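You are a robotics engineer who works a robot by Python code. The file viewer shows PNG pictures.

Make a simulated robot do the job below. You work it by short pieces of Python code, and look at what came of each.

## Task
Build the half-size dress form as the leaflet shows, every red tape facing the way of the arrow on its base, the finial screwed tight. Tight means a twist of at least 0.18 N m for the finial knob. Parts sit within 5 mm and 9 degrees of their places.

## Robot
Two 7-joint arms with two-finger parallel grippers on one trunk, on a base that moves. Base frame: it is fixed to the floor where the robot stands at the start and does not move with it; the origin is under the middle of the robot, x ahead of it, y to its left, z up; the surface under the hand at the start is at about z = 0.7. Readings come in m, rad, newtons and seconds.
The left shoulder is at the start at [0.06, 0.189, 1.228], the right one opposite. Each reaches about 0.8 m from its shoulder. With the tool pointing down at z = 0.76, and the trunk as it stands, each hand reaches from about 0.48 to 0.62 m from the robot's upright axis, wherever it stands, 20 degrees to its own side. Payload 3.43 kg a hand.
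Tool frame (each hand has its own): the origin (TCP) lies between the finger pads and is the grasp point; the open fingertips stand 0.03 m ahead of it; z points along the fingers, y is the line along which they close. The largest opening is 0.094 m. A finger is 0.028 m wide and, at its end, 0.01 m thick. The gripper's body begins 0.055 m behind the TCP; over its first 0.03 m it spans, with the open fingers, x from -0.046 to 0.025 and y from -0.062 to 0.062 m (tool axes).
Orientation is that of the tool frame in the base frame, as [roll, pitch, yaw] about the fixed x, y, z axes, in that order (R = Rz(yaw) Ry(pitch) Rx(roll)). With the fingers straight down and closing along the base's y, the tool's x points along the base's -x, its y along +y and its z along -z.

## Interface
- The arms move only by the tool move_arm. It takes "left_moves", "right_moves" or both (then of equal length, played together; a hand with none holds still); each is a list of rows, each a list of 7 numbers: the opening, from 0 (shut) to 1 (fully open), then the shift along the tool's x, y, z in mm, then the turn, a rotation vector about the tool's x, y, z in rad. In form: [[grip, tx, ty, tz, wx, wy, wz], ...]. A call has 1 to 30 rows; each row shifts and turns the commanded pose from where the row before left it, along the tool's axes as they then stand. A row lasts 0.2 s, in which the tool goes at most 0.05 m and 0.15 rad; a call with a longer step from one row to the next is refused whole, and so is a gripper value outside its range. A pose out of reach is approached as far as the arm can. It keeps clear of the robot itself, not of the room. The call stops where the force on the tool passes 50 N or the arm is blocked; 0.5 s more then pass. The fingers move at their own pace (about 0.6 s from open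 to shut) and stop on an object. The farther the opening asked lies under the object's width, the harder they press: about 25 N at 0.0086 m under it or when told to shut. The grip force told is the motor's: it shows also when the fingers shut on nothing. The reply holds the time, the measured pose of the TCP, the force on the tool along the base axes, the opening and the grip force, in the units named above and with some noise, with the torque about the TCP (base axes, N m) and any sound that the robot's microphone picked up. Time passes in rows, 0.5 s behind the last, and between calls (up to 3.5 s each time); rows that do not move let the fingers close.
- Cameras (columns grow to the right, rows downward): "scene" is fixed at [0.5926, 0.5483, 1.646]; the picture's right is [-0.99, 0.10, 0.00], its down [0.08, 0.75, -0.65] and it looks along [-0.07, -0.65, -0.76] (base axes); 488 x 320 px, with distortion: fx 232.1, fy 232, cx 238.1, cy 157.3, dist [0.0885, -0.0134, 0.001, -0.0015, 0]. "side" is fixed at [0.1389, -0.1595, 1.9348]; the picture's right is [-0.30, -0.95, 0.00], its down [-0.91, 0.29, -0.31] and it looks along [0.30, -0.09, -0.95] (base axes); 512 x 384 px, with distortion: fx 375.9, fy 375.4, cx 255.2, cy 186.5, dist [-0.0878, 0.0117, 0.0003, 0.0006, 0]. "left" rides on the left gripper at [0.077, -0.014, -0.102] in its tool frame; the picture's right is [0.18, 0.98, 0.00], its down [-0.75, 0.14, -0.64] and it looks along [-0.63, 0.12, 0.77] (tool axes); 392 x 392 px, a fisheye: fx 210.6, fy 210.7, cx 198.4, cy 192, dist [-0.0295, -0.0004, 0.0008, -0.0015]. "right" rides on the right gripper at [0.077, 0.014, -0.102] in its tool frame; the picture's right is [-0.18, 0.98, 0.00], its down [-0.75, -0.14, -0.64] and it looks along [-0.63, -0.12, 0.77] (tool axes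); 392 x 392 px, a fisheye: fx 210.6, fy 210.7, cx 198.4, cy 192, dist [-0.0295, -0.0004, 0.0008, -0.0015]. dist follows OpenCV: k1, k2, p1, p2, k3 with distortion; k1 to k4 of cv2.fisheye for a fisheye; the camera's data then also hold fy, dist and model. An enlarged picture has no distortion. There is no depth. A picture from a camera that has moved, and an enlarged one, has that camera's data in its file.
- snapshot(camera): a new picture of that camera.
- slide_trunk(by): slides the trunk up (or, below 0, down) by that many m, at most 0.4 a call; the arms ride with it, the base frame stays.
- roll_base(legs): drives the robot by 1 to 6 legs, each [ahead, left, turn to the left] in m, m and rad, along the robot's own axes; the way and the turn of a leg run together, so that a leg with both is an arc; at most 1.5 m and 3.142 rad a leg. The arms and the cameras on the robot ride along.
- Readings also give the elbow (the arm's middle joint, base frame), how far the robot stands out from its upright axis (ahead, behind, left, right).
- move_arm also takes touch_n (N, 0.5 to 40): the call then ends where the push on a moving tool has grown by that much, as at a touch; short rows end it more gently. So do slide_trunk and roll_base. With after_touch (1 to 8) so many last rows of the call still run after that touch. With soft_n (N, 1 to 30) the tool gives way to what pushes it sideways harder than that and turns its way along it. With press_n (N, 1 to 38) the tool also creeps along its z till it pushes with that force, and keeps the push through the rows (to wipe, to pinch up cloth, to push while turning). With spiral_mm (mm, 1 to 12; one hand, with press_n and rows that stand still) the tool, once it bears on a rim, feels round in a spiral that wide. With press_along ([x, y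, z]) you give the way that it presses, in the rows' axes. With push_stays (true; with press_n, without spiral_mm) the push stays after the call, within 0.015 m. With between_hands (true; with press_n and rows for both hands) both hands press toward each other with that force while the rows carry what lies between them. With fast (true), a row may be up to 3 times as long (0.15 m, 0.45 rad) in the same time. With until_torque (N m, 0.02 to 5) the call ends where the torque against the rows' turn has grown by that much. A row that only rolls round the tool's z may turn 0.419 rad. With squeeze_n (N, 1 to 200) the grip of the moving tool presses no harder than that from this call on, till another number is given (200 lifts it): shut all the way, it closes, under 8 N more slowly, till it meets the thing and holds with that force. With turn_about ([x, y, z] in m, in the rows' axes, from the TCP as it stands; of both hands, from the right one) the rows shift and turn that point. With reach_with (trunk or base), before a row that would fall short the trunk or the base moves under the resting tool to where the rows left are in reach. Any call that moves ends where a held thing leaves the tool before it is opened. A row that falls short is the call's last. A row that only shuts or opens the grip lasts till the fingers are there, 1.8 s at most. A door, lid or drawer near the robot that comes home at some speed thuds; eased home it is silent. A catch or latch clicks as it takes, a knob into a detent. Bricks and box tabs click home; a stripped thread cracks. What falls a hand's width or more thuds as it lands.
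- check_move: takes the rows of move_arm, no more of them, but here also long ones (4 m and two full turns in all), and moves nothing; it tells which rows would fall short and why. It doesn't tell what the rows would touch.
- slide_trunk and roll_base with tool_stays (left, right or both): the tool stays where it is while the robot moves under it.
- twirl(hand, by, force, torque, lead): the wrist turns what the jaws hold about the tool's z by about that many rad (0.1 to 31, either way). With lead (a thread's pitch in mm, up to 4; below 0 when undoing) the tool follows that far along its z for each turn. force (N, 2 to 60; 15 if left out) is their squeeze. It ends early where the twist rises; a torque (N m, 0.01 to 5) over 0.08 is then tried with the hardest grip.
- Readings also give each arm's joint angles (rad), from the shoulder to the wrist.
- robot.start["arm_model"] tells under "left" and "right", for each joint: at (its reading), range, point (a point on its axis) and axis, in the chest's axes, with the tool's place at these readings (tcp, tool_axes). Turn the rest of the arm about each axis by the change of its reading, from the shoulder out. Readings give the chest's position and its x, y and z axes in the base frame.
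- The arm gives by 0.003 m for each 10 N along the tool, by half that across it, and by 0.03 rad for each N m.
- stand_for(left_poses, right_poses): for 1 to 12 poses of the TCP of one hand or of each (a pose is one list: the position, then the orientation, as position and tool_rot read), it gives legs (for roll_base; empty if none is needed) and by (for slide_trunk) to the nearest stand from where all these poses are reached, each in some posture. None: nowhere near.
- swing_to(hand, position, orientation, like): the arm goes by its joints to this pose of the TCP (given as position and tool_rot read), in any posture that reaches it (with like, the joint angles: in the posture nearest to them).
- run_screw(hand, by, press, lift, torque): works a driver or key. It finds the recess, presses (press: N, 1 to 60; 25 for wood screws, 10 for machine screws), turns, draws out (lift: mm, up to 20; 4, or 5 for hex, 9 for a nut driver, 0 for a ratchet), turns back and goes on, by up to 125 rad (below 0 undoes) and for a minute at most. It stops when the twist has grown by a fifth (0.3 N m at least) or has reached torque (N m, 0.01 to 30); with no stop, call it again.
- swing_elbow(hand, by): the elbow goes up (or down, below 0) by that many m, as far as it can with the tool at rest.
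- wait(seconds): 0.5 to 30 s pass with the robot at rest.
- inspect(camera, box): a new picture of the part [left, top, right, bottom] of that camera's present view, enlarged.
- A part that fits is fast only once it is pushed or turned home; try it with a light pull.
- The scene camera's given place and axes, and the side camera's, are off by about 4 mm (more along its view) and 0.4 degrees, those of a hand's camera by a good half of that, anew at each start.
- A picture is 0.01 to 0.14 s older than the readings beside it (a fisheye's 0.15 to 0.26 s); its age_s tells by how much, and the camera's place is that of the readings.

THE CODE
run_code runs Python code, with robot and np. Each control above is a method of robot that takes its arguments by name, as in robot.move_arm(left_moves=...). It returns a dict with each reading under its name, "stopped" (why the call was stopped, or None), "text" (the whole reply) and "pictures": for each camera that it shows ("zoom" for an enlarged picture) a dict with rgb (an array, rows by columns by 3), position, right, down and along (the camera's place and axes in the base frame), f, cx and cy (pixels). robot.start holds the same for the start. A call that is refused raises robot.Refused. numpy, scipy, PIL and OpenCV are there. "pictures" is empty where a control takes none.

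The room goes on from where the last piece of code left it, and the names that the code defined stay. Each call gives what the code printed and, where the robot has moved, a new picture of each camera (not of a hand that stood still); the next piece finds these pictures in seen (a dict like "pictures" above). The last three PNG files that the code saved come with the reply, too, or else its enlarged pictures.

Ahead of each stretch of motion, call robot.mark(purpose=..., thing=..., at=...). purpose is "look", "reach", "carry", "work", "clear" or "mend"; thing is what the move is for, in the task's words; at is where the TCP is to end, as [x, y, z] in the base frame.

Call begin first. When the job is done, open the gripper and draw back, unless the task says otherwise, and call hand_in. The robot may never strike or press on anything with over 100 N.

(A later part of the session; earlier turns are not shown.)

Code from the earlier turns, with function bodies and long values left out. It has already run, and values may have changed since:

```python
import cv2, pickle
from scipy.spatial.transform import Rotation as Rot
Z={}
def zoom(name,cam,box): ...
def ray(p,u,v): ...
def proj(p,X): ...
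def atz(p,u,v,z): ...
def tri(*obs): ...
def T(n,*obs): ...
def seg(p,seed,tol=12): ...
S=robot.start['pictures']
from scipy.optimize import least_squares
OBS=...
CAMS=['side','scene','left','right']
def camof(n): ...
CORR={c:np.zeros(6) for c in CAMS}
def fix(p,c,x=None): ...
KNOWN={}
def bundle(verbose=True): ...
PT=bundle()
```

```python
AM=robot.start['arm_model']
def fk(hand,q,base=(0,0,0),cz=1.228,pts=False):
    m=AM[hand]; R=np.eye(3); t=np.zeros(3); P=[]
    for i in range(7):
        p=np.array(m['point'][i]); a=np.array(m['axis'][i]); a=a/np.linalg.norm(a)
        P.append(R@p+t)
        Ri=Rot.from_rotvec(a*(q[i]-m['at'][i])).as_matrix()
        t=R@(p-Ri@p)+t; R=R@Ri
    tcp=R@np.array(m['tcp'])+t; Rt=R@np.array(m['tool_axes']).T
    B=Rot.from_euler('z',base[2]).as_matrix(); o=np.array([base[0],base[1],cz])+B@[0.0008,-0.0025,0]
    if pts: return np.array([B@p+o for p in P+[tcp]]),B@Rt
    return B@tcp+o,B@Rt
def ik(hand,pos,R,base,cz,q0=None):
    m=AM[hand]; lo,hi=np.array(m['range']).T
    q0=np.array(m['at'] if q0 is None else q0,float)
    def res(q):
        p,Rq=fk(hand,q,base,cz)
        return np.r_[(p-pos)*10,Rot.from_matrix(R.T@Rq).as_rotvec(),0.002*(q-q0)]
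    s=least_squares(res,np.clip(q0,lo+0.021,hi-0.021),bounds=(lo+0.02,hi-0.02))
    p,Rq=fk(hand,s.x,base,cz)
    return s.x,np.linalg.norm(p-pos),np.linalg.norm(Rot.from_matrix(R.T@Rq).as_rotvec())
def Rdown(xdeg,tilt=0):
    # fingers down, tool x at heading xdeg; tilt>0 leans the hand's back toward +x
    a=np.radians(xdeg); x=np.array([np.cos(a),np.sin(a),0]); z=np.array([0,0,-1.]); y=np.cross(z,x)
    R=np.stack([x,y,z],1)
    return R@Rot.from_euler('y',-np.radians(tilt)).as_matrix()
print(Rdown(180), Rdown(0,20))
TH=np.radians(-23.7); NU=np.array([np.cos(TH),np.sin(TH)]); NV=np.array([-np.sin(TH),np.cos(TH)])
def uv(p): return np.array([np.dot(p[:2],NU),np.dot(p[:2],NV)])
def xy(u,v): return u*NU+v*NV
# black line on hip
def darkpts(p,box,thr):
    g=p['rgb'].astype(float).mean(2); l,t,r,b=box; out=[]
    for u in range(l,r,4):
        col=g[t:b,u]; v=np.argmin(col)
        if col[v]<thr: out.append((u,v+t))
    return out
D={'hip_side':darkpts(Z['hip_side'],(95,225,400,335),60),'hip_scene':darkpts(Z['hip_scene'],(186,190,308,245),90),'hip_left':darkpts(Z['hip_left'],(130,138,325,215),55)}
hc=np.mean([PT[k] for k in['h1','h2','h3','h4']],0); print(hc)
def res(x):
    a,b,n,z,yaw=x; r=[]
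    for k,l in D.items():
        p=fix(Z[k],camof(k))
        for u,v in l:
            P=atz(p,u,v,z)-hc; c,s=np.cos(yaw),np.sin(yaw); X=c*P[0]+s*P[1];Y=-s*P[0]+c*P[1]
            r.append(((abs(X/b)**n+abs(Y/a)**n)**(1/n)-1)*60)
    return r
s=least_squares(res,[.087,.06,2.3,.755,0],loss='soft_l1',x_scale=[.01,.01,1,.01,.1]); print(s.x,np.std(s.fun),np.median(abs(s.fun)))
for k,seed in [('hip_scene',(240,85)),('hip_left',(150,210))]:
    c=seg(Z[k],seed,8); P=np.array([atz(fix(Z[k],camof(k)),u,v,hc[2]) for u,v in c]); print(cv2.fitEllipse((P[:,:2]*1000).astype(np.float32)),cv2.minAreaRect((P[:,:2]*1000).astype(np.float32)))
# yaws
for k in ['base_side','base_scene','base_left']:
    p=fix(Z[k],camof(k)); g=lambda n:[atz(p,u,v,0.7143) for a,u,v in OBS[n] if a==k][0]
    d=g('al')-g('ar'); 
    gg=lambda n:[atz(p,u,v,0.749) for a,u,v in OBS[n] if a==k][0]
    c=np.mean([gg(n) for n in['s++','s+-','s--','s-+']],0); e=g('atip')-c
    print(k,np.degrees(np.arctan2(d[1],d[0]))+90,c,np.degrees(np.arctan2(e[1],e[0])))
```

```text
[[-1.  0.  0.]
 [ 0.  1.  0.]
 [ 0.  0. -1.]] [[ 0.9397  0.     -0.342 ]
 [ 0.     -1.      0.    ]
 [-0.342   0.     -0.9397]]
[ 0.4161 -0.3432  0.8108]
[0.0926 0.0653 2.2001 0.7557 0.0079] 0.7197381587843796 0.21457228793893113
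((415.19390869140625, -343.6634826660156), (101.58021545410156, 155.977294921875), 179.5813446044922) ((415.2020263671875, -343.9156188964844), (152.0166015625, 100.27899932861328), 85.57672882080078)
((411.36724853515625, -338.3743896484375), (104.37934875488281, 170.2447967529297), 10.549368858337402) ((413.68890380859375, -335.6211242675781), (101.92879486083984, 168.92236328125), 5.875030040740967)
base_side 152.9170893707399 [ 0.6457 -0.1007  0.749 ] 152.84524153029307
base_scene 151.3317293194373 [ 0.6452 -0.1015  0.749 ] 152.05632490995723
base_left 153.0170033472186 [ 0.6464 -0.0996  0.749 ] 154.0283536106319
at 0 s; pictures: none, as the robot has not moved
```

```python
ST=dict(robot.start)
def pose(h,r=None):
    r=r or ST
    return np.array(r[h+'_position'],float),Rot.from_euler('xyz',r[h+'_tool_rot']).as_matrix()
def rows_from(p0,R0,seq):
    out=[]
    for p,R,g in seq:
        out.append([float(g)]+list(R0.T@(np.array(p)-p0)*1000)+list(Rot.from_matrix(R0.T@R).as_rotvec())); p0,R0=np.array(p),R
    return [[float(v) for v in r] for r in out]
sh=np.array([0.06,-0.189])
for z in [0.77,0.87,1.07]:
  for d in [0.15,0.2,0.25,0.3,0.35,0.4,0.55,0.58]:
    p=np.r_[sh+d*np.array([1,0]),z]
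    r=robot.check_move(right_moves=rows_from(*pose('right'),[(p,Rdown(180),1)]))
    q,e,er=ik('right',p,Rdown(180),(0,0,0),1.228)
    print(z,d,r['text'][:260].replace('\n',' | '),np.round(q,2),round(e,3))
print(r.keys())
```

```text
0.77 0.15 every row is in reach [-0.    0.96  1.03  1.7  -0.   -0.55  0.01] 0.0
0.77 0.2 every row is in reach [-0.    0.98  0.88  1.68 -0.   -0.4   0.01] 0.0
0.77 0.25 every row is in reach [-0.    1.03  0.75  1.62 -0.01 -0.25  0.01] 0.0
0.77 0.3 every row is in reach [-0.    1.09  0.6   1.55 -0.02 -0.11  0.02] 0.0
0.77 0.35 every row is in reach [-0.    1.32  0.18  1.64  0.61  0.   -0.61] 0.0
0.77 0.4 every row is in reach [-0.    1.27  0.37  1.29  0.01  0.22 -0.01] 0.0
0.77 0.55 right hand would fall short: row 1 (row 1: joint 6 at its end (1 is at the shoulder); short by 0.014 m and 0.0 rad; the last pose is in reach with the trunk moved by -0.05 m; with reach_with the robot looks for a place from which the rows are in reach) [-0.    2.   -0.21  0.37  0.    0.94  0.  ] 0.003
0.77 0.58 right hand would fall short: row 1 (row 1: joint 6 at its end (1 is at the shoulder); short by 0.044 m and 0.0 rad; no clear posture reaches the last pose from here; it does with the base 0.1 m ahead and 0.0 to the left; with reach_with the robot looks for a p [-0.    2.01 -0.21  0.34  0.    0.84  0.  ] 0.01
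0.87 0.15 every row is in reach [-0.    0.51  1.05  2.03 -0.   -0.45  0.01] 0.0
0.87 0.2 every row is in reach [-0.    0.58  0.89  1.98 -0.01 -0.31  0.01] 0.0
0.87 0.25 every row is in reach [-0.    0.66  0.74  1.9  -0.01 -0.16  0.01] 0.0
0.87 0.3 every row is in reach [-0.    0.7   0.69  1.75  0.63  0.   -0.62] 0.0
0.87 0.35 every row is in reach [-0.    0.83  0.51  1.67  0.01  0.13 -0.01] 0.0
0.87 0.4 every row is in reach [-0.    0.94  0.41  1.51  0.01  0.29 -0.  ] 0.0
0.87 0.55 every row is in reach [-0.    1.49 -0.01  0.78  0.    0.88 -0.  ] 0.0
0.87 0.58 right hand would fall short: row 1 (row 1: joint 6 at its end (1 is at the shoulder); short by 0.023 m and 0.0 rad; no clear posture reaches the last pose from here; it does with the base 0.1 m ahead and 0.0 to the left; it does with the tool turned by [0.0, - [-0.    1.69 -0.21  0.67  0.    0.94 -0.  ] 0.002
1.07 0.15 right hand would fall short: row 1 (row 1: the arm would meet the robot's body; short by 0.093 m and 0.0 rad; no clear posture reaches the last pose from here; it does with the base 0.0 m ahead and 0.1 to the left; it does with the tool turned by [-0.192, 0.19 [-0.   -0.27  0.57  2.55  0.01  0.3  -0.  ] 0.0
1.07 0.2 every row is in reach [-0.   -0.06  0.45  2.44  0.01  0.32 -0.  ] 0.0
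1.07 0.25 every row is in reach [-0.    0.06  0.42  2.26  0.    0.39 -0.  ] 0.0
1.07 0.3 every row is in reach [-0.    0.19  0.38  2.09  0.    0.48 -0.  ] 0.0
1.07 0.35 every row is in reach [-0.    0.32  0.34  1.91  0.    0.57 -0.  ] 0.0
1.07 0.4 every row is in reach [-0.    0.46  0.28  1.73  0.    0.68 -0.  ] 0.0
1.07 0.55 right hand would fall short: row 1 (row 1: joint 6 at its end (1 is at the shoulder); short by 0.046 m and 0.0 rad; the last pose is in reach with the trunk moved by 0.1 m; with reach_with the robot looks for a place from which the rows are in reach) [-0.    1.07 -0.21  1.26  0.    0.94 -0.  ] 0.002
1.07 0.58 right hand would fall short: row 1 (row 1: joint 6 at its end (1 is at the shoulder); short by 0.085 m and 0.0 rad; no clear posture reaches the last pose from here; it does with the base 0.1 m ahead and 0.0 to the left; it does with the tool turned by [0.192, [-0.    1.13 -0.21  1.14  0.    0.94 -0.  ] 0.004
dict_keys(['stopped', 'text', 'right hand would fall short', 'pictures'])
at 0 s; pictures: scene, side
```

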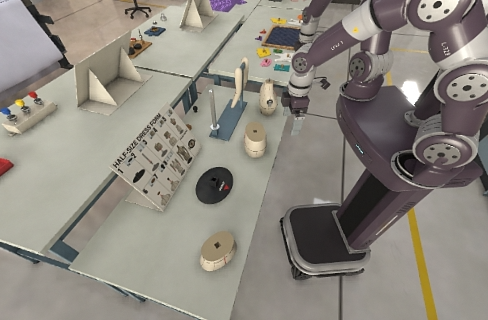

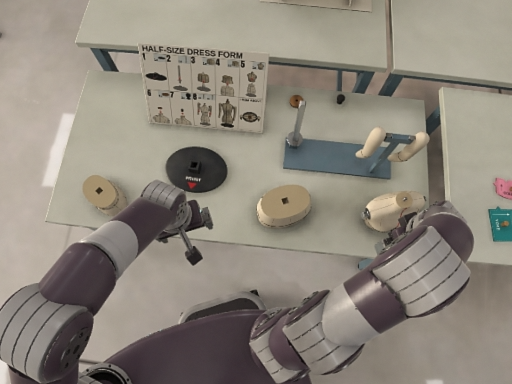

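```python
def reach(h,p,xdeg,base,cz,tilt=0,q0=None):
    q,e,er=ik(h,np.array(p,float),Rdown(xdeg,tilt),base,cz,q0); return '%s e=%.3f er=%.2f q=%s'%(h,e,er,np.round(q,2))
S1=(*xy(0.18,-0.08),TH+np.radians(-25)); S2=(*xy(0.24,0.045),TH+np.radians(10)); print(S1,S2)
FORM=np.array([0.6458,-0.1005]); FRONT=152.8
def dirv(a): return np.array([np.cos(np.radians(a)),np.sin(np.radians(a))])
for cz in [1.228,1.30]:
    print('cz',cz)
    print('pole',reach('left',[.628,-.456,.975],66,S1,cz)); print('pole up',reach('left',[.628,-.456,1.05],66,S1,cz))
    print('hipL',reach('left',[*(hc[:2]+.078*dirv(-1)),.77],-1,S1,cz)); print('hipR',reach('right',[*(hc[:2]+.078*dirv(179)),.77],179,S1,cz))
    for z in [1.09,0.82]:
        print('putL',reach('left',[*(FORM+.078*dirv(FRONT)),z],FRONT,S2,cz)); print('putR',reach('right',[*(FORM-.078*dirv(FRONT)),z],FRONT+180,S2,cz,q0=[-.5,.3,.3,1.8,0,.6,-2]))
# rack yaw
p=fix(Z['pole_scene'],'scene'); a=atz(p,206,285,.711); b=atz(p,315,309,.711); c=atz(p,423,94,.711); d=atz(p,327,77,.711); print(a,b,c,d,np.degrees(np.arctan2(*(b-c)[1::-1])),np.degrees(np.arctan2(*(a-d)[1::-1])))
p=fix(Z['pole_side'],'side'); 
Pc=[atz(p,u,v,.999) for u,v in[(278,81),(300,83),(299,103),(276,101)]]; print(Pc)
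Pc=[atz(p,u,v,.99) for u,v in[(263,110),(303,114)]]; print(Pc,np.linalg.norm(Pc[0]-Pc[1]))

from scipy.spatial.transform import Slerp
def upd(r):
    for k,v in r.items():
        if k!='pictures': ST[k]=v
    return r
def show(r,hands=('left','right')):
    print('t',r.get('time'),'stopped:',r['stopped'])
    for h in hands:
        if h+'_position' in r:
            p,R=pose(h,r)
            print(h,p,'xhead %.1f'%np.degrees(np.arctan2(R[1,0],R[0,0])),'z',R[:,2],'F',r[h+'_ft_force'],'T',r[h+'_ft_torque'],'gap',r[h+'_finger_gap'],r[h+'_finger_force'],'q',np.round(r[h+'_joint angles'],2))
    known=('time','left_','right_','trunk travel','robot x','stands out','chest ')
    for l in r['text'].split('\n'):
        if not l.startswith(known): print('  >',l)
    print('base',r.get('robot x, y, heading'),'chest',r.get('chest position'))
def dense(p0,R0,g0,wps,v,w,blend):
    # wps: (pos,R,grip); returns densely sampled, corner-rounded path and its time cost
    P=[np.array(p0,float)]+[np.array(x[0],float) for x in wps]; Rs=[R0]+[x[1] for x in wps]; G=[g0]+[x[2] for x in wps]
    c=[0]
    for i in range(1,len(P)):
        vi=wps[i-1][3] if len(wps[i-1])>3 else v
        c.append(c[-1]+max(np.linalg.norm(P[i]-P[i-1])/vi,np.linalg.norm(Rot.from_matrix(Rs[i-1].T@Rs[i]).as_rotvec())/w,1e-3))
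    c=np.array(c); sl=Slerp(c,Rot.from_matrix(np.array(Rs))); P=np.array(P)
    def f(s):
        b=min(blend,s,c[-1]-s); ss=np.clip(s+np.linspace(-b,b,9),0,c[-1])
        return np.array([np.interp(ss,c,P[:,k]).mean() for k in range(3)]),sl(ss).mean().as_matrix(),float(np.interp(s,c,G))
    return f,c[-1]
def ease(N,ramp=2.5):
    t=(np.arange(N)+0.5); vel=np.minimum(1,np.minimum(t,N-t)/ramp); s=np.cumsum(vel); return s/s[-1],s[-1]
GR={'left':1.0,'right':1.0}
def plan(left=None,right=None,v=0.045,w=0.135,blend=1.0,ramp=2.0):
    fs={}
    for h,wps in (('left',left),('right',right)):
        if wps: fs[h]=dense(*pose(h),GR[h],wps,v,w,blend)
    C=max(c for f,c in fs.values()); N=1
    while ease(N,ramp)[1]<C: N+=1
    s=ease(N,ramp)[0]
    return {h:[f(min(x*c,c)) for x in s] for h,(f,c) in fs.items()}
def run(seqs,check=False,**kw):
    N=len(next(iter(seqs.values()))); rows={h:rows_from(*pose(h),s) for h,s in seqs.items()}
    if check:
        if N>30:
            idx=np.unique(np.round(np.linspace(0,N-1,30)).astype(int)); rows={h:rows_from(*pose(h),[s[i] for i in idx]) for h,s in seqs.items()}
        r=robot.check_move(**{h+'_moves':x for h,x in rows.items()}); print(N,'rows:',r['text']); return r
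    for i in range(0,N,30):
        r=upd(robot.move_arm(**{h+'_moves':x[i:i+30] for h,x in rows.items()},**kw))
        for h in rows: GR[h]=rows[h][i:i+30][-1][0]
        if r['stopped']: break
    show(r,tuple(seqs)); return r
def leg_to(x,y,th):
    bx,by,bh=ST['robot x, y, heading']; d=Rot.from_euler('z',-bh).as_matrix()[:2,:2]@np.array([x-bx,y-by]); t=th-bh
    if abs(t)>1e-4:
        V=np.array([[np.sin(t),-(1-np.cos(t))],[1-np.cos(t),np.sin(t)]])/t; d=np.linalg.solve(V,d)
    return [float(d[0]),float(d[1]),float(t)]
print(leg_to(*S1))
```

```text
(np.float64(0.1326634446686442), np.float64(-0.1456036072652377), np.float64(-0.8499753457212385)) (np.float64(0.23784667235101287), np.float64(-0.055262649697150175), np.float64(-0.23911010752322312))
cz 1.228
pole left e=0.000 er=0.00 q=[-0.04  0.96  0.19  1.23 -0.    0.76 -1.1 ]
pole up left e=0.000 er=0.00 q=[-0.04  0.82  0.15  1.27 -0.    0.9  -1.1 ]
hipL left e=0.000 er=0.00 q=[-0.14  1.12  0.56  1.46 -1.44  0.   -0.72]
hipR right e=0.000 er=0.00 q=[-0.77  0.95  0.88  1.3   0.6   0.   -0.66]
putL left e=0.000 er=0.00 q=[-0.41  0.12  0.39  2.09 -0.    0.55  0.18]
putR right e=0.000 er=0.00 q=[-0.49  0.68  0.17  1.37  0.    0.92 -2.42]
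putL left e=0.000 er=0.00 q=[-0.41  0.88  0.68  1.66  0.02 -0.07  0.16]
putR right e=0.000 er=0.00 q=[-0.49  1.31  0.22  1.09  0.    0.52 -2.42]
cz 1.3
pole left e=0.000 er=0.00 q=[-0.04  1.13  0.2   1.15 -0.    0.66 -1.1 ]
pole up left e=0.000 er=0.00 q=[-0.04  0.96  0.19  1.24 -0.    0.76 -1.1 ]
hipL left e=0.000 er=0.00 q=[-0.14  1.49  0.28  1.4   0.03 -0.04 -2.2 ]
hipR right e=0.000 er=0.00 q=[-0.77  1.25  0.82  1.07  0.6   0.   -0.66]
putL left e=0.000 er=0.00 q=[-0.41  0.27  0.52  2.04 -0.    0.32  0.18]
putR right e=0.000 er=0.00 q=[-0.49  0.79  0.22  1.36  0.    0.76 -2.42]
putL left e=0.000 er=0.00 q=[-0.41  1.14  0.65  1.46  0.01 -0.11  0.16]
putR right e=0.000 er=0.00 q=[-0.49  1.59  0.14  0.88  0.    0.54 -2.42]
[ 0.6659 -0.4382  0.711 ] [ 0.5577 -0.3923  0.711 ] [ 0.405  -0.7371  0.711 ] [ 0.5152 -0.7825  0.711 ] 66.11505760104106 66.35876417625467
[array([ 0.6348, -0.4532,  0.999 ]), array([ 0.6305, -0.4629,  0.999 ]), array([ 0.6204, -0.4587,  0.999 ]), array([ 0.6248, -0.4486,  0.999 ])]
[array([ 0.6267, -0.4437,  0.99  ]), array([ 0.6188, -0.4614,  0.99  ])] 0.019345591336585297
[0.18646930053010627, -0.08005800713955033, -0.8479753457212384]
at 0 s; pictures: none, as the robot has not moved
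```

```python
robot.mark(purpose="reach",thing="pole",at=[0.6277,-0.4558,0.975])
r=upd(robot.roll_base(legs=[leg_to(*S1)])); show(r)
```

```text
t 3.0 stopped: None
left [ 0.3194 -0.4415  1.1246] xhead 132.0 z [ 0.0004 -0.001  -1.    ] F [0.1, -0.1, -0.5] T [-0.01, 0.03, -0.02] gap 0.0939 0.0 q [-0.72  0.3   0.26  1.79  0.    0.79  0.72]
right [-0.1427 -0.6267  1.0712] xhead 132.0 z [-0.0001  0.004  -1.    ] F [-0.5, 0.3, 0.6] T [-0.02, -0.03, 0.02] gap 0.0939 0.0 q [ 1.25  0.34  0.32  1.89 -0.    0.59 -1.25]
base [0.1342, -0.1417, -0.836] chest [0.1339, -0.1456, 1.2278]
at 3 s; pictures: scene, right, left, side
```

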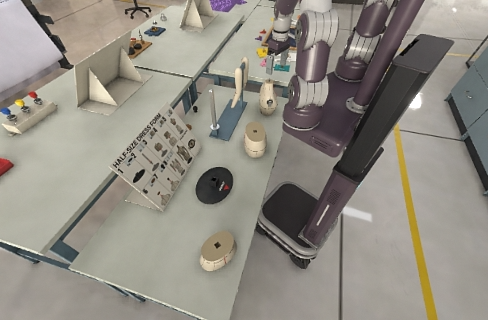

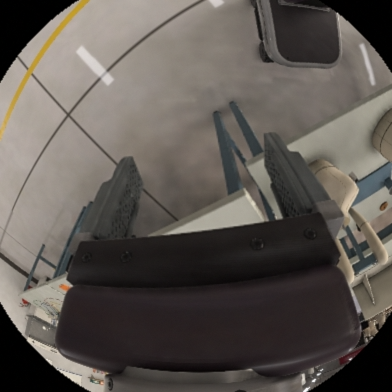

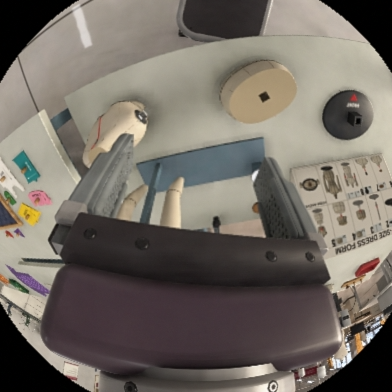

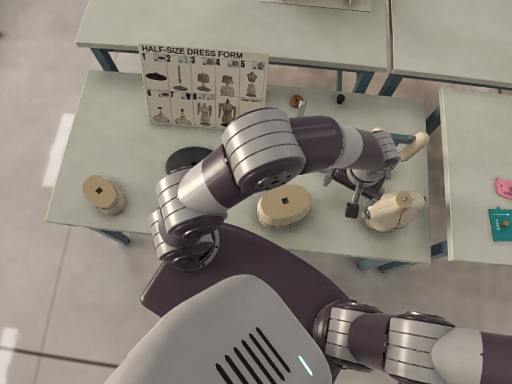

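```python
zoom('hip2_left','left',[215,50,303,138])
zoom('base2_left','left',[318,82,382,146])
zoom('chest2_left','left',[75,90,160,175])
```

```text
at 3 s; pictures: 063_zoom.png, 064_zoom.png, 065_zoom.png
```

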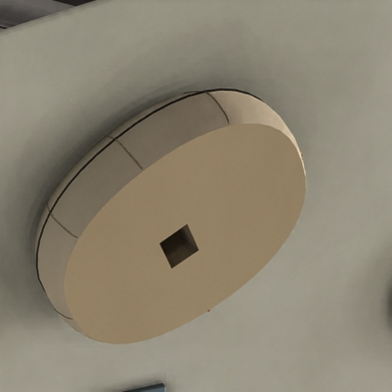

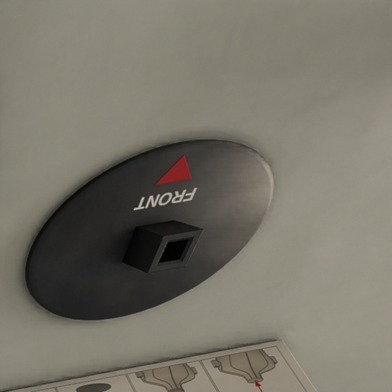

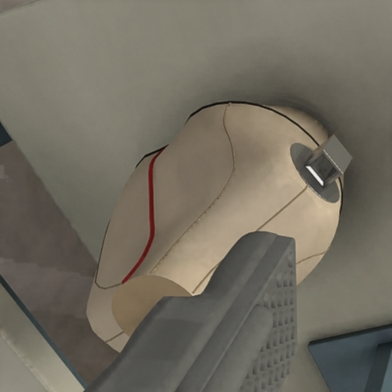

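```python
def assoc(pic,pts,names):
    p=fix(Z[pic],camof(pic))
    for u,v in pts:
        d={n:np.linalg.norm(proj(p,PT[n])[0]-[u,v]) for n in names}; n=min(d,key=d.get)
        print(pic,n,np.round(proj(p,PT[n])[0]-[u,v],1)); OBS[n].append((pic,u,v))
assoc('hip2_left',[(160,245),(187,224),(199,247),(172,268.5)],['h1','h2','h3','h4'])
assoc('base2_left',[(184,154.5),(191,179),(156,185.5)],['atip','al','ar'])
assoc('base2_left',[(164,237),(203,229),(186,265),(147,273)],['s++','s+-','s--','s-+'])
PT=bundle()
```

```text
hip2_left h3 [ 1.6 -4.2]
hip2_left h4 [ 1.6 -2.7]
hip2_left h1 [1.2 1.4]
hip2_left h2 [ 1.6 -2.3]
base2_left atip [ 2.2 -2.2]
base2_left al [ 3.5 -2.9]
base2_left ar [ 1.8 -2.8]
base2_left s-- [ 1.5 -2.9]
base2_left s-+ [ 5.4 -1.8]
base2_left s++ [ 7.9 -0.7]
base2_left s+- [ 2.2 -1.8]
side [-0.0076 -0.2966 -2.422  -1.1146 -0.8048  0.5911]
scene [-0.886  -1.2695 -0.3481  0.1812 -1.6534 -0.0093]
left [-0.4362 -0.9398 -0.3444  1.7265  0.2286 -2.7855]
right [-0.3717 -0.1756 -0.1009  0.1988 -0.4036 -0.0596]
s++ [ 0.6679 -0.0934  0.7496] [[-0.7, -0.2], [0.3, 0.5], [-4.7, -3.2], [1.1, 1.7]]
s+- [ 0.6534 -0.1239  0.7466] [[-1.1, 0.2], [-1.0, -0.8], [-0.3, -0.8], [-0.1, -0.1]]
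s-- [ 0.6211 -0.1091  0.749 ] [[-0.1, -0.6], [-0.1, -1.0], [0.9, -0.1], [-0.6, -0.9]]
s-+ [ 0.6371 -0.0783  0.7486] [[0.3, 0.8], [0.2, 4.9], [-1.6, 0.8], [0.5, 0.3]]
atip [ 0.5769 -0.0665  0.7131] [[0.1, -0.0], [0.7, 0.2], [0.0, 0.5], [-0.2, 0.0]]
al [ 0.6043 -0.062   0.7129] [[0.3, -0.3], [-0.4, -0.1], [0.1, -0.3], [0.2, -0.5]]
ar [ 0.5892 -0.0902  0.7141] [[0.3, 0.2], [-0.8, -0.9], [1.0, 0.2], [-0.5, -0.6]]
ptop [ 0.6276 -0.4565  0.9991] [[0.0, -0.1], [0.1, 0.1]]
collar [ 0.6273 -0.4567  0.7621] [[0.2, 0.3], [-0.0, 0.0], [0.2, 0.7]]
h1 [ 0.4248 -0.3348  0.8105] [[-0.1, 0.8], [0.5, -0.2], [0.4, 0.1], [-0.0, 3.2]]
h2 [ 0.4244 -0.3535  0.8111] [[0.0, -0.1], [-0.0, -0.3], [0.3, -0.4], [0.1, 0.1]]
h3 [ 0.406  -0.3533  0.8107] [[0.0, -0.5], [-0.8, -0.1], [-0.1, -0.2], [-0.1, -1.3]]
h4 [ 0.4059 -0.3346  0.8105] [[0.3, 0.2], [0.1, -0.0], [0.1, 0.5], [0.0, -0.1]]
w1 [0.6512 0.2176 0.783 ] [[0.0, -0.3], [0.3, 0.1]]
w2 [0.635  0.2069 0.7816] [[0.0, -0.3], [0.3, 0.1]]
w3 [0.6256 0.2225 0.7795] [[-0.0, 0.1], [-0.1, -0.0]]
w4 [0.6419 0.2329 0.781 ] [[-0.0, 0.2], [-0.2, -0.1]]
stud [ 0.291  -0.6585  0.9202] [[-0.0, 0.1], [-0.1, -0.1]]
neck [ 0.2901 -0.6585  0.9028] [[0.0, -0.3], [0.5, 0.3]]
csock [ 0.2969 -0.5618  0.8298] [[-0.1, -0.1], [0.1, -0.0], [-0.1, -0.0]]
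cap [ 0.7968 -0.5298  0.7066] [[-0.1, -0.1], [-0.2, -0.3]]
fin [ 0.7471 -0.684   0.7277] [[0.2, 0.2], [0.1, 0.7], [-0.3, 1.5]]
at 3 s; pictures: none, as the robot has not moved
```

```python
POLE=np.array([0.6274,-0.4565])
s=plan(left=[([*POLE,1.045],Rdown(66.2),0.55)])
run(s,check=True); r=run(s)
```

```text
11 rows: every row is in reach
t 6.8 stopped: None
left [ 0.6295 -0.4569  1.0466] xhead 66.2 z [ 0.0027  0.0021 -1.    ] F [-0.1, 0.8, 0.2] T [0.01, 0.01, 0.02] gap 0.0519 0.0 q [-0.06  0.82  0.18  1.24 -0.    0.9  -1.09]
  > left joints allow a turn about the tool's z of: [1.92, -4.014]
base [0.1342, -0.1417, -0.836] chest [0.1345, -0.1464, 1.2278]
at 7 s; pictures: scene, left, side
```

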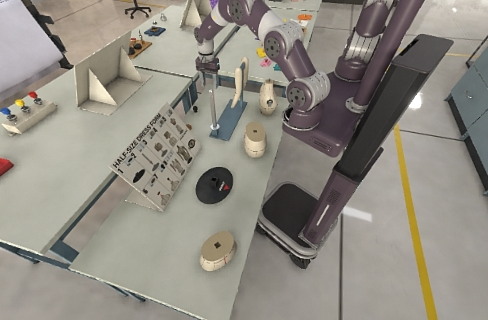

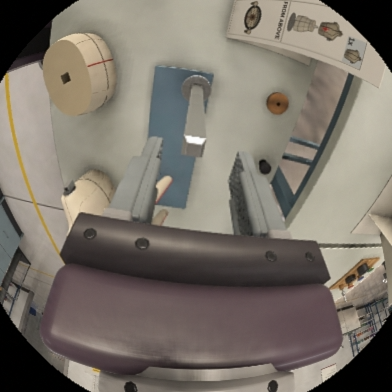

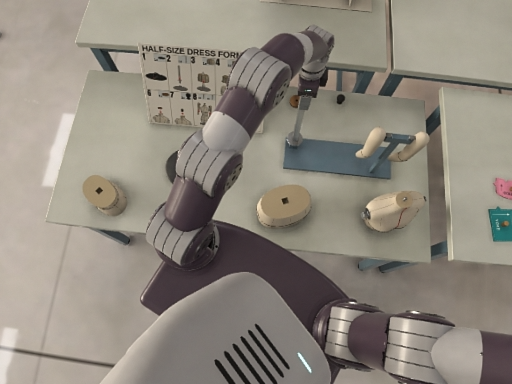

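```python
zoom('pole3_left','left',[150,68,245,163])
zoom('cap3_left','left',[225,85,320,180])
zoom('hip3_left','left',[35,28,125,118])
for pic,ns in [('pole3_left',['ptop','collar']),('cap3_left',['cap','fin']),('hip3_left',['h1','h2','h3','h4'])]:
    for n in ns: print(pic,n,proj(fix(Z[pic],'left'),PT[n]))
```

```text
pole3_left ptop [[198.3387 336.2874]]
pole3_left collar [[198.3307 109.5534]]
cap3_left cap [[197.3712 118.5226]]
cap3_left fin [[131.9404 345.7241]]
hip3_left h1 [[287.0292 298.3964]]
hip3_left h2 [[297.9162 317.3987]]
hip3_left h3 [[285.3576 321.2235]]
hip3_left h4 [[273.4853 302.8084]]
at 7 s; pictures: 069_zoom.png, 070_zoom.png, 071_zoom.png
```

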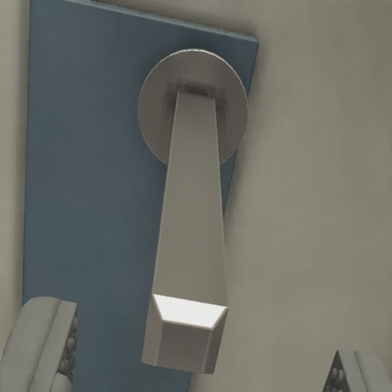

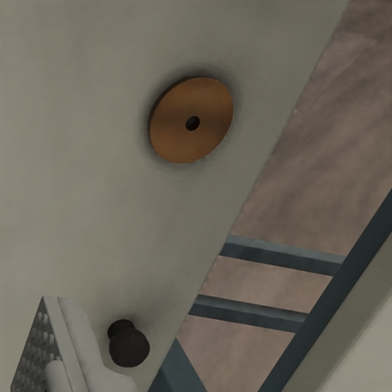

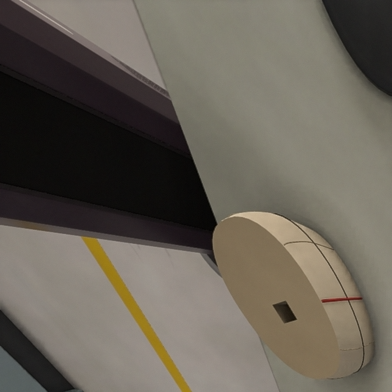

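```python
zoom('f1_left','left',[130,125,190,185])
zoom('f2_left','left',[210,135,270,195])
p,R=pose('left'); g=ST['left_finger_gap']/2
for pic in ['f1_left','f2_left','pole3_left']:
    for x in (0.014,-0.014):
        print(pic,x,proj(Z[pic],[p+R@[x,-g,.03],p+R@[x,g,.03]]).round(1).tolist(),proj(fix(Z[pic],'left'),[p+R@[x,-g,.03],p+R@[x,g,.03]]).round(1).tolist())
print(Z['f1_left']['position'],p+R@[.077,-.014,-.102])
zoom('hand_scene','scene',[185,55,245,110])
```

```text
f1_left 0.014 [[246.8, 70.9], [696.2, 149.2]] [[252.0, 82.0], [699.7, 161.0]]
f1_left -0.014 [[227.7, 280.7], [629.1, 342.7]] [[231.8, 290.1], [632.0, 352.8]]
f2_left 0.014 [[-265.5, 6.5], [184.8, 85.0]] [[-260.3, 17.7], [188.4, 96.8]]
f2_left -0.014 [[-284.7, 216.8], [117.6, 278.9]] [[-280.5, 226.2], [120.5, 289.0]]
pole3_left 0.014 [[89.8, 286.0], [342.1, 330.0]] [[92.7, 292.3], [344.1, 336.6]]
pole3_left -0.014 [[79.0, 403.8], [304.4, 438.6]] [[81.3, 409.1], [306.1, 444.3]]
[ 0.6457 -0.3816  1.1495] [ 0.6475 -0.381   1.1488]
at 7 s; pictures: 072_zoom.png, 073_zoom.png, 074_zoom.png
```

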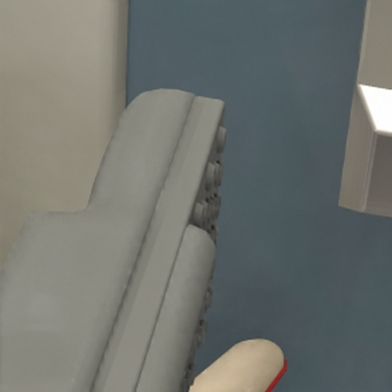

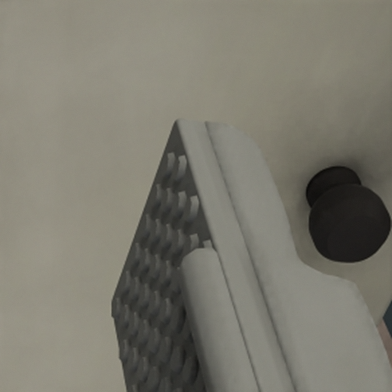

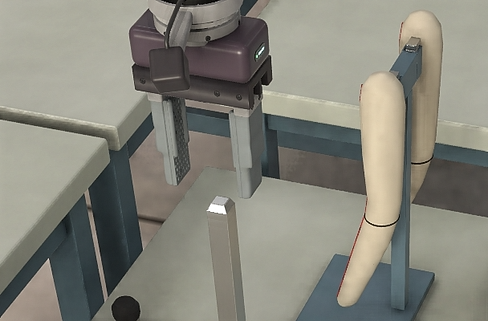

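```python
r=robot.snapshot(camera='left'); print(r.keys()); print(r['text'])
CAMT={'left':(np.array([0.077,-0.014,-0.102]),),'right':(np.array([0.077,0.014,-0.102]),)}
for h in ['left','right']:
    p0,R0=pose(h,robot.start); c=S[h]
    CAMT[h]=(R0.T@(c['position']-p0),R0.T@np.stack([c['right'],c['down'],c['along']],1)); print(CAMT[h])
def toolpose(pic,h):
    B=np.stack([pic['right'],pic['down'],pic['along']],1); R=B@CAMT[h][1].T
    return np.array(pic['position'])-R@CAMT[h][0],R
p,R=toolpose(Z['f1_left'],'left'); print(p,R)
for pic in ['f1_left','f2_left']:
    for x in (0.014,-0.014):
        print(pic,x,proj(Z[pic],[p+R@[x,-g,.03],p+R@[x,g,.03]]).round(1).tolist())
```

```text
dict_keys(['stopped', 'text', 'taken', 'pictures'])
taken
(array([ 0.0761, -0.0148, -0.1021]), array([[ 0.1847, -0.7558, -0.6283],
       [ 0.9828,  0.1406,  0.1198],
       [-0.0021, -0.6395,  0.7687]]))
(array([ 0.0758,  0.0144, -0.1021]), array([[-0.1839, -0.7539, -0.6308],
       [ 0.983 , -0.1405, -0.1186],
       [ 0.0009, -0.6418,  0.7668]]))
[ 0.6284 -0.4572  1.0475] [[ 0.4051  0.9143 -0.0002]
 [ 0.9143 -0.4051 -0.0009]
 [-0.0008  0.0001 -1.    ]]
f1_left 0.014 [[237.2, 79.9], [687.4, 158.2]]
f1_left -0.014 [[218.7, 289.5], [621.0, 351.3]]
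f2_left 0.014 [[-275.2, 15.6], [176.0, 94.0]]
f2_left -0.014 [[-293.7, 225.6], [109.5, 287.5]]
at 7 s; pictures: none, as the robot has not moved
```

```python
CAMT['left']=(np.array([0.0765,-0.0143,-0.102]),CAMT['left'][1]); CAMT['right']=(np.array([0.0765,0.0143,-0.102]),CAMT['right'][1])
# exact nominal axes (mirror symmetric)
a=np.array([-0.630,0.1185,0.7675]);a/=np.linalg.norm(a); rr=np.cross(a,[0,0,1]); rr/=np.linalg.norm(rr); rr*=np.sign(rr[1]); CAMT['left']=(CAMT['left'][0],np.stack([rr,np.cross(a,rr),a],1))
a=a*[1,-1,1]; rr=np.cross(a,[0,0,1]); rr/=np.linalg.norm(rr); rr*=np.sign(rr[1]); CAMT['right']=(CAMT['right'][0],np.stack([rr,np.cross(a,rr),a],1))
print(CAMT)
p,R=toolpose(Z['f1_left'],'left'); print(p,R[:,2])
gg=g+0.0012
OBS['fa']=[('f1_left',224,100)]; KNOWN['fa']=(p+R@[.0135,-gg,.03],0.0006)
OBS['fb']=[('f2_left',178,120)]; KNOWN['fb']=(p+R@[.0135,gg,.03],0.0006)
OBS['fc']=[('f2_left',112,305)]; KNOWN['fc']=(p+R@[-.0135,gg,.03],0.0006)
OBS['ptop'].append(('pole3_left',184.5,347.5)); OBS['collar'].append(('pole3_left',193,110))
OBS['cap'].append(('cap3_left',192.7,123)); OBS['fin'].append(('cap3_left',129,347))
assoc('hip3_left',[(286,301),(297,319.5),(284.5,323.5),(272.5,305)],['h1','h2','h3','h4'])
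PT=bundle()
```

```text
{'left': (array([ 0.0765, -0.0143, -0.102 ]), array([[ 0.1849, -0.7543, -0.63  ],
       [ 0.9828,  0.1419,  0.1185],
       [-0.    , -0.641 ,  0.7675]])), 'right': (array([ 0.0765,  0.0143, -0.102 ]), array([[-0.1849, -0.7543, -0.63  ],
       [ 0.9828, -0.1419, -0.1185],
       [ 0.    , -0.641 ,  0.7675]]))}
[ 0.628  -0.4573  1.0474] [ 0.0023  0.0006 -1.    ]
hip3_left h1 [ 1.  -2.6]
hip3_left h2 [ 0.9 -2.1]
hip3_left h3 [ 0.9 -2.3]
hip3_left h4 [ 1.  -2.2]
side [ 0.5664  0.4323 -1.7887 -1.2239 -0.7603  1.9132]
scene [-0.5793 -1.9803 -0.2583  0.86   -0.5966  1.4752]
left [ 0.2508 -1.8377 -1.7292  0.6572 -1.7131 -2.8825]
right [ 0.0383 -0.3892 -0.1673  0.4287  0.0404  0.0158]
s++ [ 0.6663 -0.0942  0.751 ] [[-0.7, -0.2], [0.3, 0.6], [-4.8, -3.4], [1.2, 1.9]]
s+- [ 0.6518 -0.1246  0.7481] [[-1.0, 0.2], [-0.9, -0.7], [-0.4, -1.0], [0.0, 0.1]]
s-- [ 0.6196 -0.1098  0.7504] [[-0.1, -0.7], [-0.1, -0.9], [0.8, -0.2], [-0.5, -0.7]]
s-+ [ 0.6357 -0.079   0.7499] [[0.3, 0.8], [0.2, 5.1], [-1.6, 0.6], [0.6, 0.4]]
atip [ 0.5756 -0.0672  0.7144] [[0.2, -0.0], [0.6, 0.4], [-0.0, 0.5], [-0.1, 0.1]]
al [ 0.603  -0.0628  0.7143] [[0.4, -0.3], [-0.4, 0.0], [0.0, -0.4], [0.4, -0.4]]
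ar [ 0.5878 -0.0909  0.7155] [[0.4, 0.1], [-0.8, -0.8], [1.0, 0.2], [-0.3, -0.5]]
ptop [ 0.6247 -0.4562  1.0016] [[0.3, -0.1], [0.9, -0.5], [0.1, -0.3]]
collar [ 0.6249 -0.4556  0.7651] [[-1.0, 0.3], [0.2, 0.1], [0.8, 1.0], [-0.0, 2.1]]
h1 [ 0.4232 -0.3347  0.8124] [[-0.1, 0.8], [0.4, -0.2], [0.3, 0.3], [-0.5, 3.2], [-0.2, -0.7]]
h2 [ 0.4228 -0.3533  0.813 ] [[0.0, -0.1], [-0.2, -0.2], [0.3, -0.2], [-0.3, 0.1], [-0.3, -0.4]]
h3 [ 0.4044 -0.3531  0.8125] [[0.1, -0.5], [-0.9, -0.1], [-0.1, 0.1], [-0.6, -1.3], [-0.3, -0.6]]
h4 [ 0.4043 -0.3345  0.8125] [[0.2, 0.2], [-0.1, -0.1], [0.1, 0.8], [-0.4, -0.1], [-0.2, -0.4]]
w1 [0.6504 0.2165 0.7839] [[0.0, -0.3], [0.3, 0.1]]
w2 [0.6341 0.2058 0.7826] [[0.0, -0.2], [0.2, 0.1]]
w3 [0.6248 0.2214 0.7805] [[-0.0, 0.1], [-0.1, -0.0]]
w4 [0.6411 0.2317 0.7819] [[-0.0, 0.2], [-0.2, -0.1]]
stud [ 0.2892 -0.657   0.9227] [[-0.0, 0.1], [-0.2, -0.1]]
neck [ 0.2883 -0.6569  0.9053] [[0.0, -0.2], [0.4, 0.2]]
csock [ 0.2953 -0.5608  0.8322] [[-0.0, -0.0], [-0.1, -0.1], [0.0, -0.1]]
cap [ 0.7928 -0.5292  0.711 ] [[0.3, -0.0], [-0.7, -0.3], [0.1, -0.7]]
fin [ 0.7442 -0.6832  0.7301] [[0.0, -0.0], [0.3, 1.1], [0.2, 1.2], [-0.1, 0.9]]
fa [ 0.6085 -0.4335  1.0173] [[0.1, 0.1]]
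fb [ 0.6582 -0.4558  1.0174] [[0.1, 0.0]]
fc [ 0.6469 -0.4808  1.0176] [[0.1, -0.1]]
at 7 s; pictures: none, as the robot has not moved
```

```python
for k in ['f1_left','f2_left','pole3_left','cap3_left']:
    p,R=toolpose(Z[k],'left'); print(p,R[:,2],np.degrees(np.arctan2(R[1,0],R[0,0])))
for i in range(4):
    p,R=toolpose(robot.snapshot(camera='left')['pictures']['left'],'left'); print(p,R[:,2],np.degrees(np.arctan2(R[1,0],R[0,0])))
for h in ['left','right']:
    p,R=toolpose(S[h],h); print(h,p,R[:,2],robot.start[h+'_position'])
```

```text
[ 0.628  -0.4573  1.0474] [ 0.0023  0.0006 -1.    ] 66.09415910522371
[ 0.628  -0.4573  1.0474] [ 0.0023  0.0006 -1.    ] 66.09415910522371
[ 0.628  -0.4573  1.0474] [ 0.0023  0.0006 -1.    ] 66.09415910522371
[ 0.628  -0.4573  1.0474] [ 0.0023  0.0006 -1.    ] 66.09415910522371
[ 0.628  -0.4573  1.0474] [ 0.0023  0.0006 -1.    ] 66.09415910522371
[ 0.628  -0.4573  1.0474] [ 0.0023  0.0006 -1.    ] 66.09415910522371
[ 0.628  -0.4573  1.0474] [ 0.0023  0.0006 -1.    ] 66.09415910522371
[ 0.628  -0.4573  1.0474] [ 0.0023  0.0006 -1.    ] 66.09415910522371
left [ 0.3454 -0.0616  1.1252] [ 0.0017  0.0002 -1.    ] [0.3452, -0.0613, 1.1253]
right [ 0.1738 -0.5292  1.072 ] [ 0.0009 -0.0004 -1.    ] [0.173, -0.5293, 1.0718]
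at 7 s; pictures: none, as the robot has not moved
```

```python
_pose_read=pose
def pose(h,r=None):
    if r is not None: return _pose_read(h,r)
    return toolpose(robot.snapshot(camera=h)['pictures'][h],h)
POLE=np.array([0.6252,-0.4562])
s=plan(left=[([*POLE,1.03],Rdown(66.2),0.5),([*POLE,0.975],Rdown(66.2),0.38)],v=0.03)
s['left']+=[(s['left'][-1][0],s['left'][-1][1],0.0)]
r=run(s)
print(pose('left'))
```

```text
t 8.9 stopped: None
left [ 0.6286 -0.4551  0.9711] xhead 66.1 z [-0.0052  0.0045 -1.    ] F [0.4, -1.0, 0.1] T [0.03, 0.0, -0.01] gap 0.021 25.1 q [-0.06  0.95  0.23  1.2   0.    0.77 -1.09]
  > left joints allow a turn about the tool's z of: [1.92, -4.014]
base [0.1341, -0.1417, -0.836] chest [0.1346, -0.1465, 1.2278]
(array([ 0.6283, -0.4563,  0.973 ]), array([[ 0.4071,  0.9135, -0.0038],
       [ 0.9134, -0.407 ,  0.004 ],
       [ 0.0022, -0.0051, -0.9999]]))
at 9 s; pictures: scene, left, side
```

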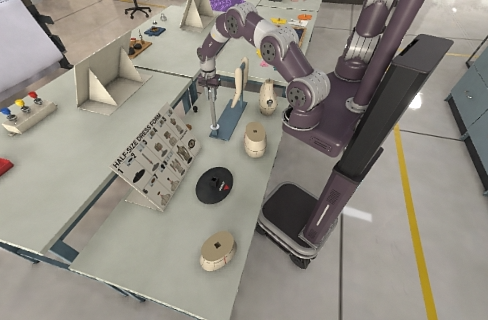

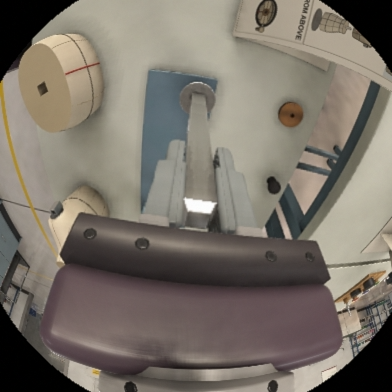

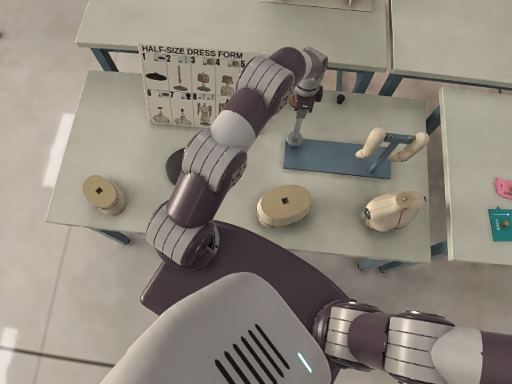

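```python
zoom('g_left','left',[140,120,260,240])
zoom('g2_left','left',[165,70,230,135])
zoom('g_scene','scene',[185,70,245,145])
print(pose('left'))
```

```text
(array([ 0.6283, -0.4563,  0.973 ]), array([[ 0.4071,  0.9135, -0.0038],
       [ 0.9134, -0.407 ,  0.004 ],
       [ 0.0022, -0.0051, -0.9999]]))
at 9 s; pictures: 085_zoom.png, 086_zoom.png, 087_zoom.png
```

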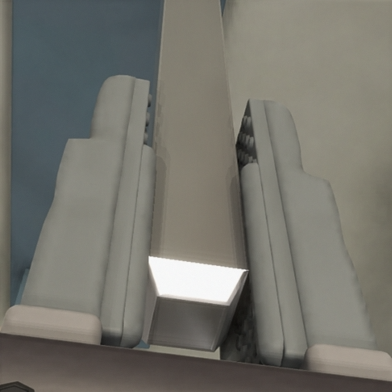

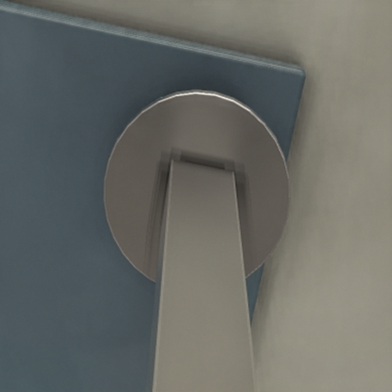

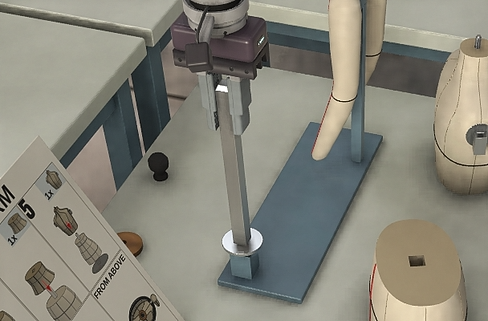

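```python
SOCK=np.mean([PT[k] for k in['s++','s+-','s--','s-+']],0); print(SOCK)
FORM=np.array([0.6440,-0.1015])
p0,R0=pose('left')
robot.mark(purpose="carry",thing="pole",at=[*FORM,0.965])
s=plan(left=[(p0+[0,0,0.075],R0,0,0.02),([*FORM,1.052],Rdown(62.8),0),([*FORM,1.036],Rdown(62.8),0,0.02)],v=0.045,blend=0.8)
print(np.array([x[0] for x in s['left']]))
r=run(s)
```

```text
[ 0.6434 -0.1019  0.7499]
[[ 0.6283 -0.4563  0.9778]
 [ 0.6283 -0.4563  0.9921]
 [ 0.6283 -0.4563  1.0113]
 [ 0.6283 -0.4563  1.0304]
 [ 0.6289 -0.4443  1.0444]
 [ 0.6304 -0.4097  1.0485]
 [ 0.6323 -0.3667  1.049 ]
 [ 0.6342 -0.3237  1.0495]
 [ 0.6361 -0.2807  1.05  ]
 [ 0.638  -0.2376  1.0505]
 [ 0.6399 -0.1946  1.0509]
 [ 0.6418 -0.1516  1.0514]
 [ 0.6434 -0.1154  1.0488]
 [ 0.644  -0.1015  1.0408]
 [ 0.644  -0.1015  1.036 ]]
t 13.0 stopped: None
left [ 0.639  -0.098   1.0332] xhead 63.0 z [ 0.0036 -0.003  -1.    ] F [0.0, -0.5, -1.0] T [0.02, 0.0, 0.0] gap 0.021 24.8 q [ 0.73  0.29  0.48  1.94  0.01  0.43 -1.94]
  > left joints allow a turn about the tool's z of: [1.047, -4.887]
base [0.1341, -0.1417, -0.836] chest [0.1354, -0.144, 1.2274]
at 13 s; pictures: scene, left, side
```

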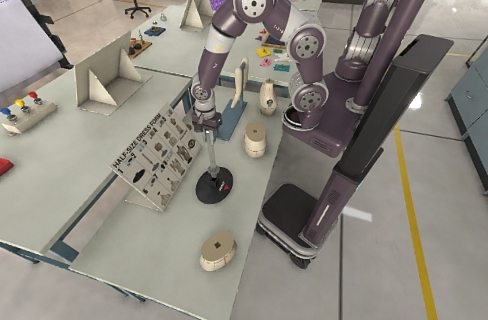

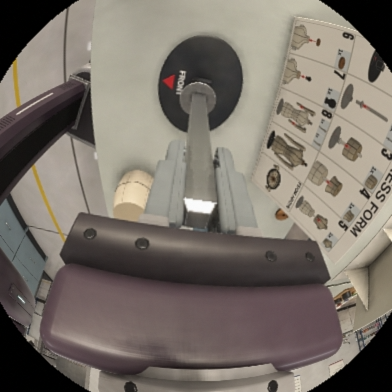

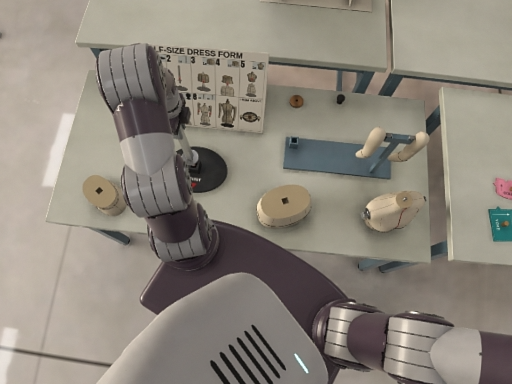

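```python
print(pose('left'))
zoom('i_scene','scene',[192,160,237,200])
zoom('i_side','side',[170,138,224,178])
zoom('i_left','left',[160,50,240,130])
```

```text
(array([ 0.6397, -0.0979,  1.0351]), array([[ 0.4532,  0.8915,  0.0021],
       [ 0.8914, -0.4532, -0.0025],
       [-0.0012,  0.0031, -1.    ]]))
at 13 s; pictures: 095_zoom.png, 096_zoom.png, 097_zoom.png
```

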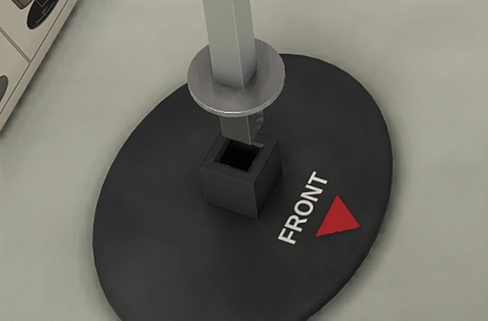

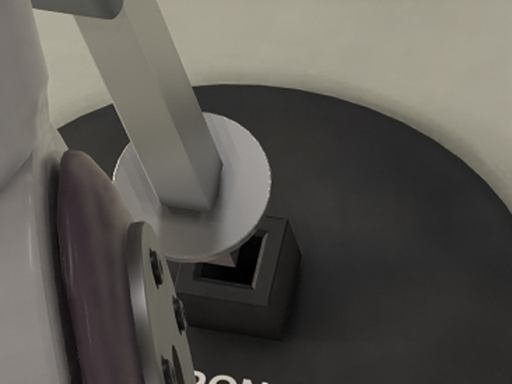

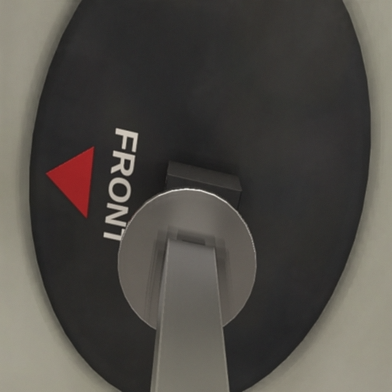

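```python
def F(n): return fix(Z[n],camof(n))
def TF(n,*obs):
    X,e=tri(*[(F(a),u,v) for a,u,v in obs]); print(n,X,np.round(e*1000,1)); return X
col=TF('collar',('i_scene',236.5,76.5),('i_side',192,185),('i_left',187,262))
print('sock scene',atz(F('i_scene'),239,156,0.75),[atz(F('i_scene'),u,v,.75) for u,v in[(199,167),(254,179),(278,142)]])
print('sock side',[atz(F('i_side'),u,v,.75) for u,v in[(286,218),(269,305),(252,288),(269,230)]])
print('sock left',[atz(F('i_left'),u,v,.75) for u,v in[(166,176),(242,192)]])
for z in [0.775,0.78,0.785,0.79]:
    print(z,[atz(F('i_scene'),u,v,z) for u,v in[(221,138),(250,144),(263,124)]],atz(F('i_side'),234,266,z))
p,R=pose('left'); print('collar in tool',R.T@(col-p))
print(TF('arrow',('i_scene',360,231),('i_left',45,173)),PT['atip'])
```

```text
collar [ 0.639  -0.0985  0.8266] [0.8 1.1 1.6]
sock scene [ 0.6431 -0.1002  0.75  ] [array([ 0.6666, -0.0947,  0.75  ]), array([ 0.635, -0.083,  0.75 ]), array([ 0.6199, -0.108 ,  0.75  ])]
sock side [array([ 0.6512, -0.1245,  0.75  ]), array([ 0.6206, -0.11  ,  0.75  ]), array([ 0.6287, -0.1059,  0.75  ]), array([ 0.6485, -0.1175,  0.75  ])]
sock left [array([ 0.6347, -0.0782,  0.75  ]), array([ 0.6663, -0.094 ,  0.75  ])]
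0.775 [array([ 0.6516, -0.0959,  0.775 ]), array([ 0.6352, -0.09  ,  0.775 ]), array([ 0.6272, -0.1034,  0.775 ])] [ 0.6283 -0.1031  0.775 ]
0.78 [array([ 0.6513, -0.0922,  0.78  ]), array([ 0.6349, -0.0863,  0.78  ]), array([ 0.627 , -0.0997,  0.78  ])] [ 0.6262 -0.1033  0.78  ]
0.785 [array([ 0.6509, -0.0885,  0.785 ]), array([ 0.6347, -0.0827,  0.785 ]), array([ 0.6268, -0.096 ,  0.785 ])] [ 0.6241 -0.1036  0.785 ]
0.79 [array([ 0.6506, -0.0849,  0.79  ]), array([ 0.6345, -0.079 ,  0.79  ]), array([ 0.6266, -0.0922,  0.79  ])] [ 0.622  -0.1038  0.79  ]
collar in tool [-0.0006 -0.001   0.2085]
arrow [ 0.5753 -0.0656  0.7128] [0.4 0.4]
[ 0.5753 -0.0656  0.7128] [ 0.5756 -0.0672  0.7144]
at 13 s; pictures: none, as the robot has not moved
```

```python
p0,R0=pose('left'); d=np.array([0.0043,-0.003,0])
seq=[(p0+d*0.6+[0,0,-0.006],R0,0),(p0+d+[0,0,-0.014],R0,0)]+[(p0+d+[0,0,-z],R0,0) for z in np.linspace(0.022,0.080,9)]
r=run({'left':seq},touch_n=7)
print(pose('left'))
```

```text
t 16.4 stopped: stopped in row 10 (left hand): the force on the tool changed by as much as was asked; the commanded pose now lies on the row's line, as far along as the tool got
left [ 0.6435 -0.1009  0.9735] xhead 63.0 z [ 0.0036 -0.003  -1.    ] F [-0.8, 1.0, -2.1] T [0.31, 0.13, -0.02] gap 0.021 24.5 q [ 0.72  0.44  0.55  1.86  0.01  0.29 -1.94]
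  > left joints allow a turn about the tool's z of: [1.047, -4.887]
  > stopped in row 10 (left hand): the force on the tool changed by as much as was asked; the commanded pose now lies on the row's line, as far along as the tool got
base [0.1342, -0.1417, -0.836] chest [0.1354, -0.1439, 1.2273]
(array([ 0.6442, -0.1012,  0.9745]), array([[ 0.4547,  0.8906,  0.0007],
       [ 0.8907, -0.4548, -0.003 ],
       [-0.0023,  0.002 , -1.    ]]))
at 16 s; pictures: scene, left, side
```

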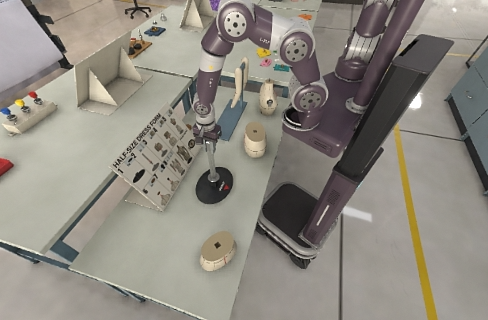

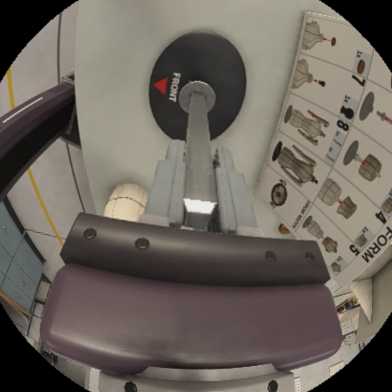

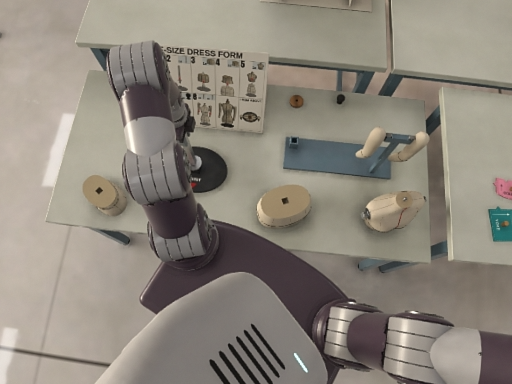

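```python
zoom('j_scene','scene',[192,160,237,200])
zoom('j_side','side',[170,138,224,178])
zoom('rs_scene','scene',[195,115,240,145])
```

```text
at 16 s; pictures: 104_zoom.png, 105_zoom.png, 106_zoom.png
```

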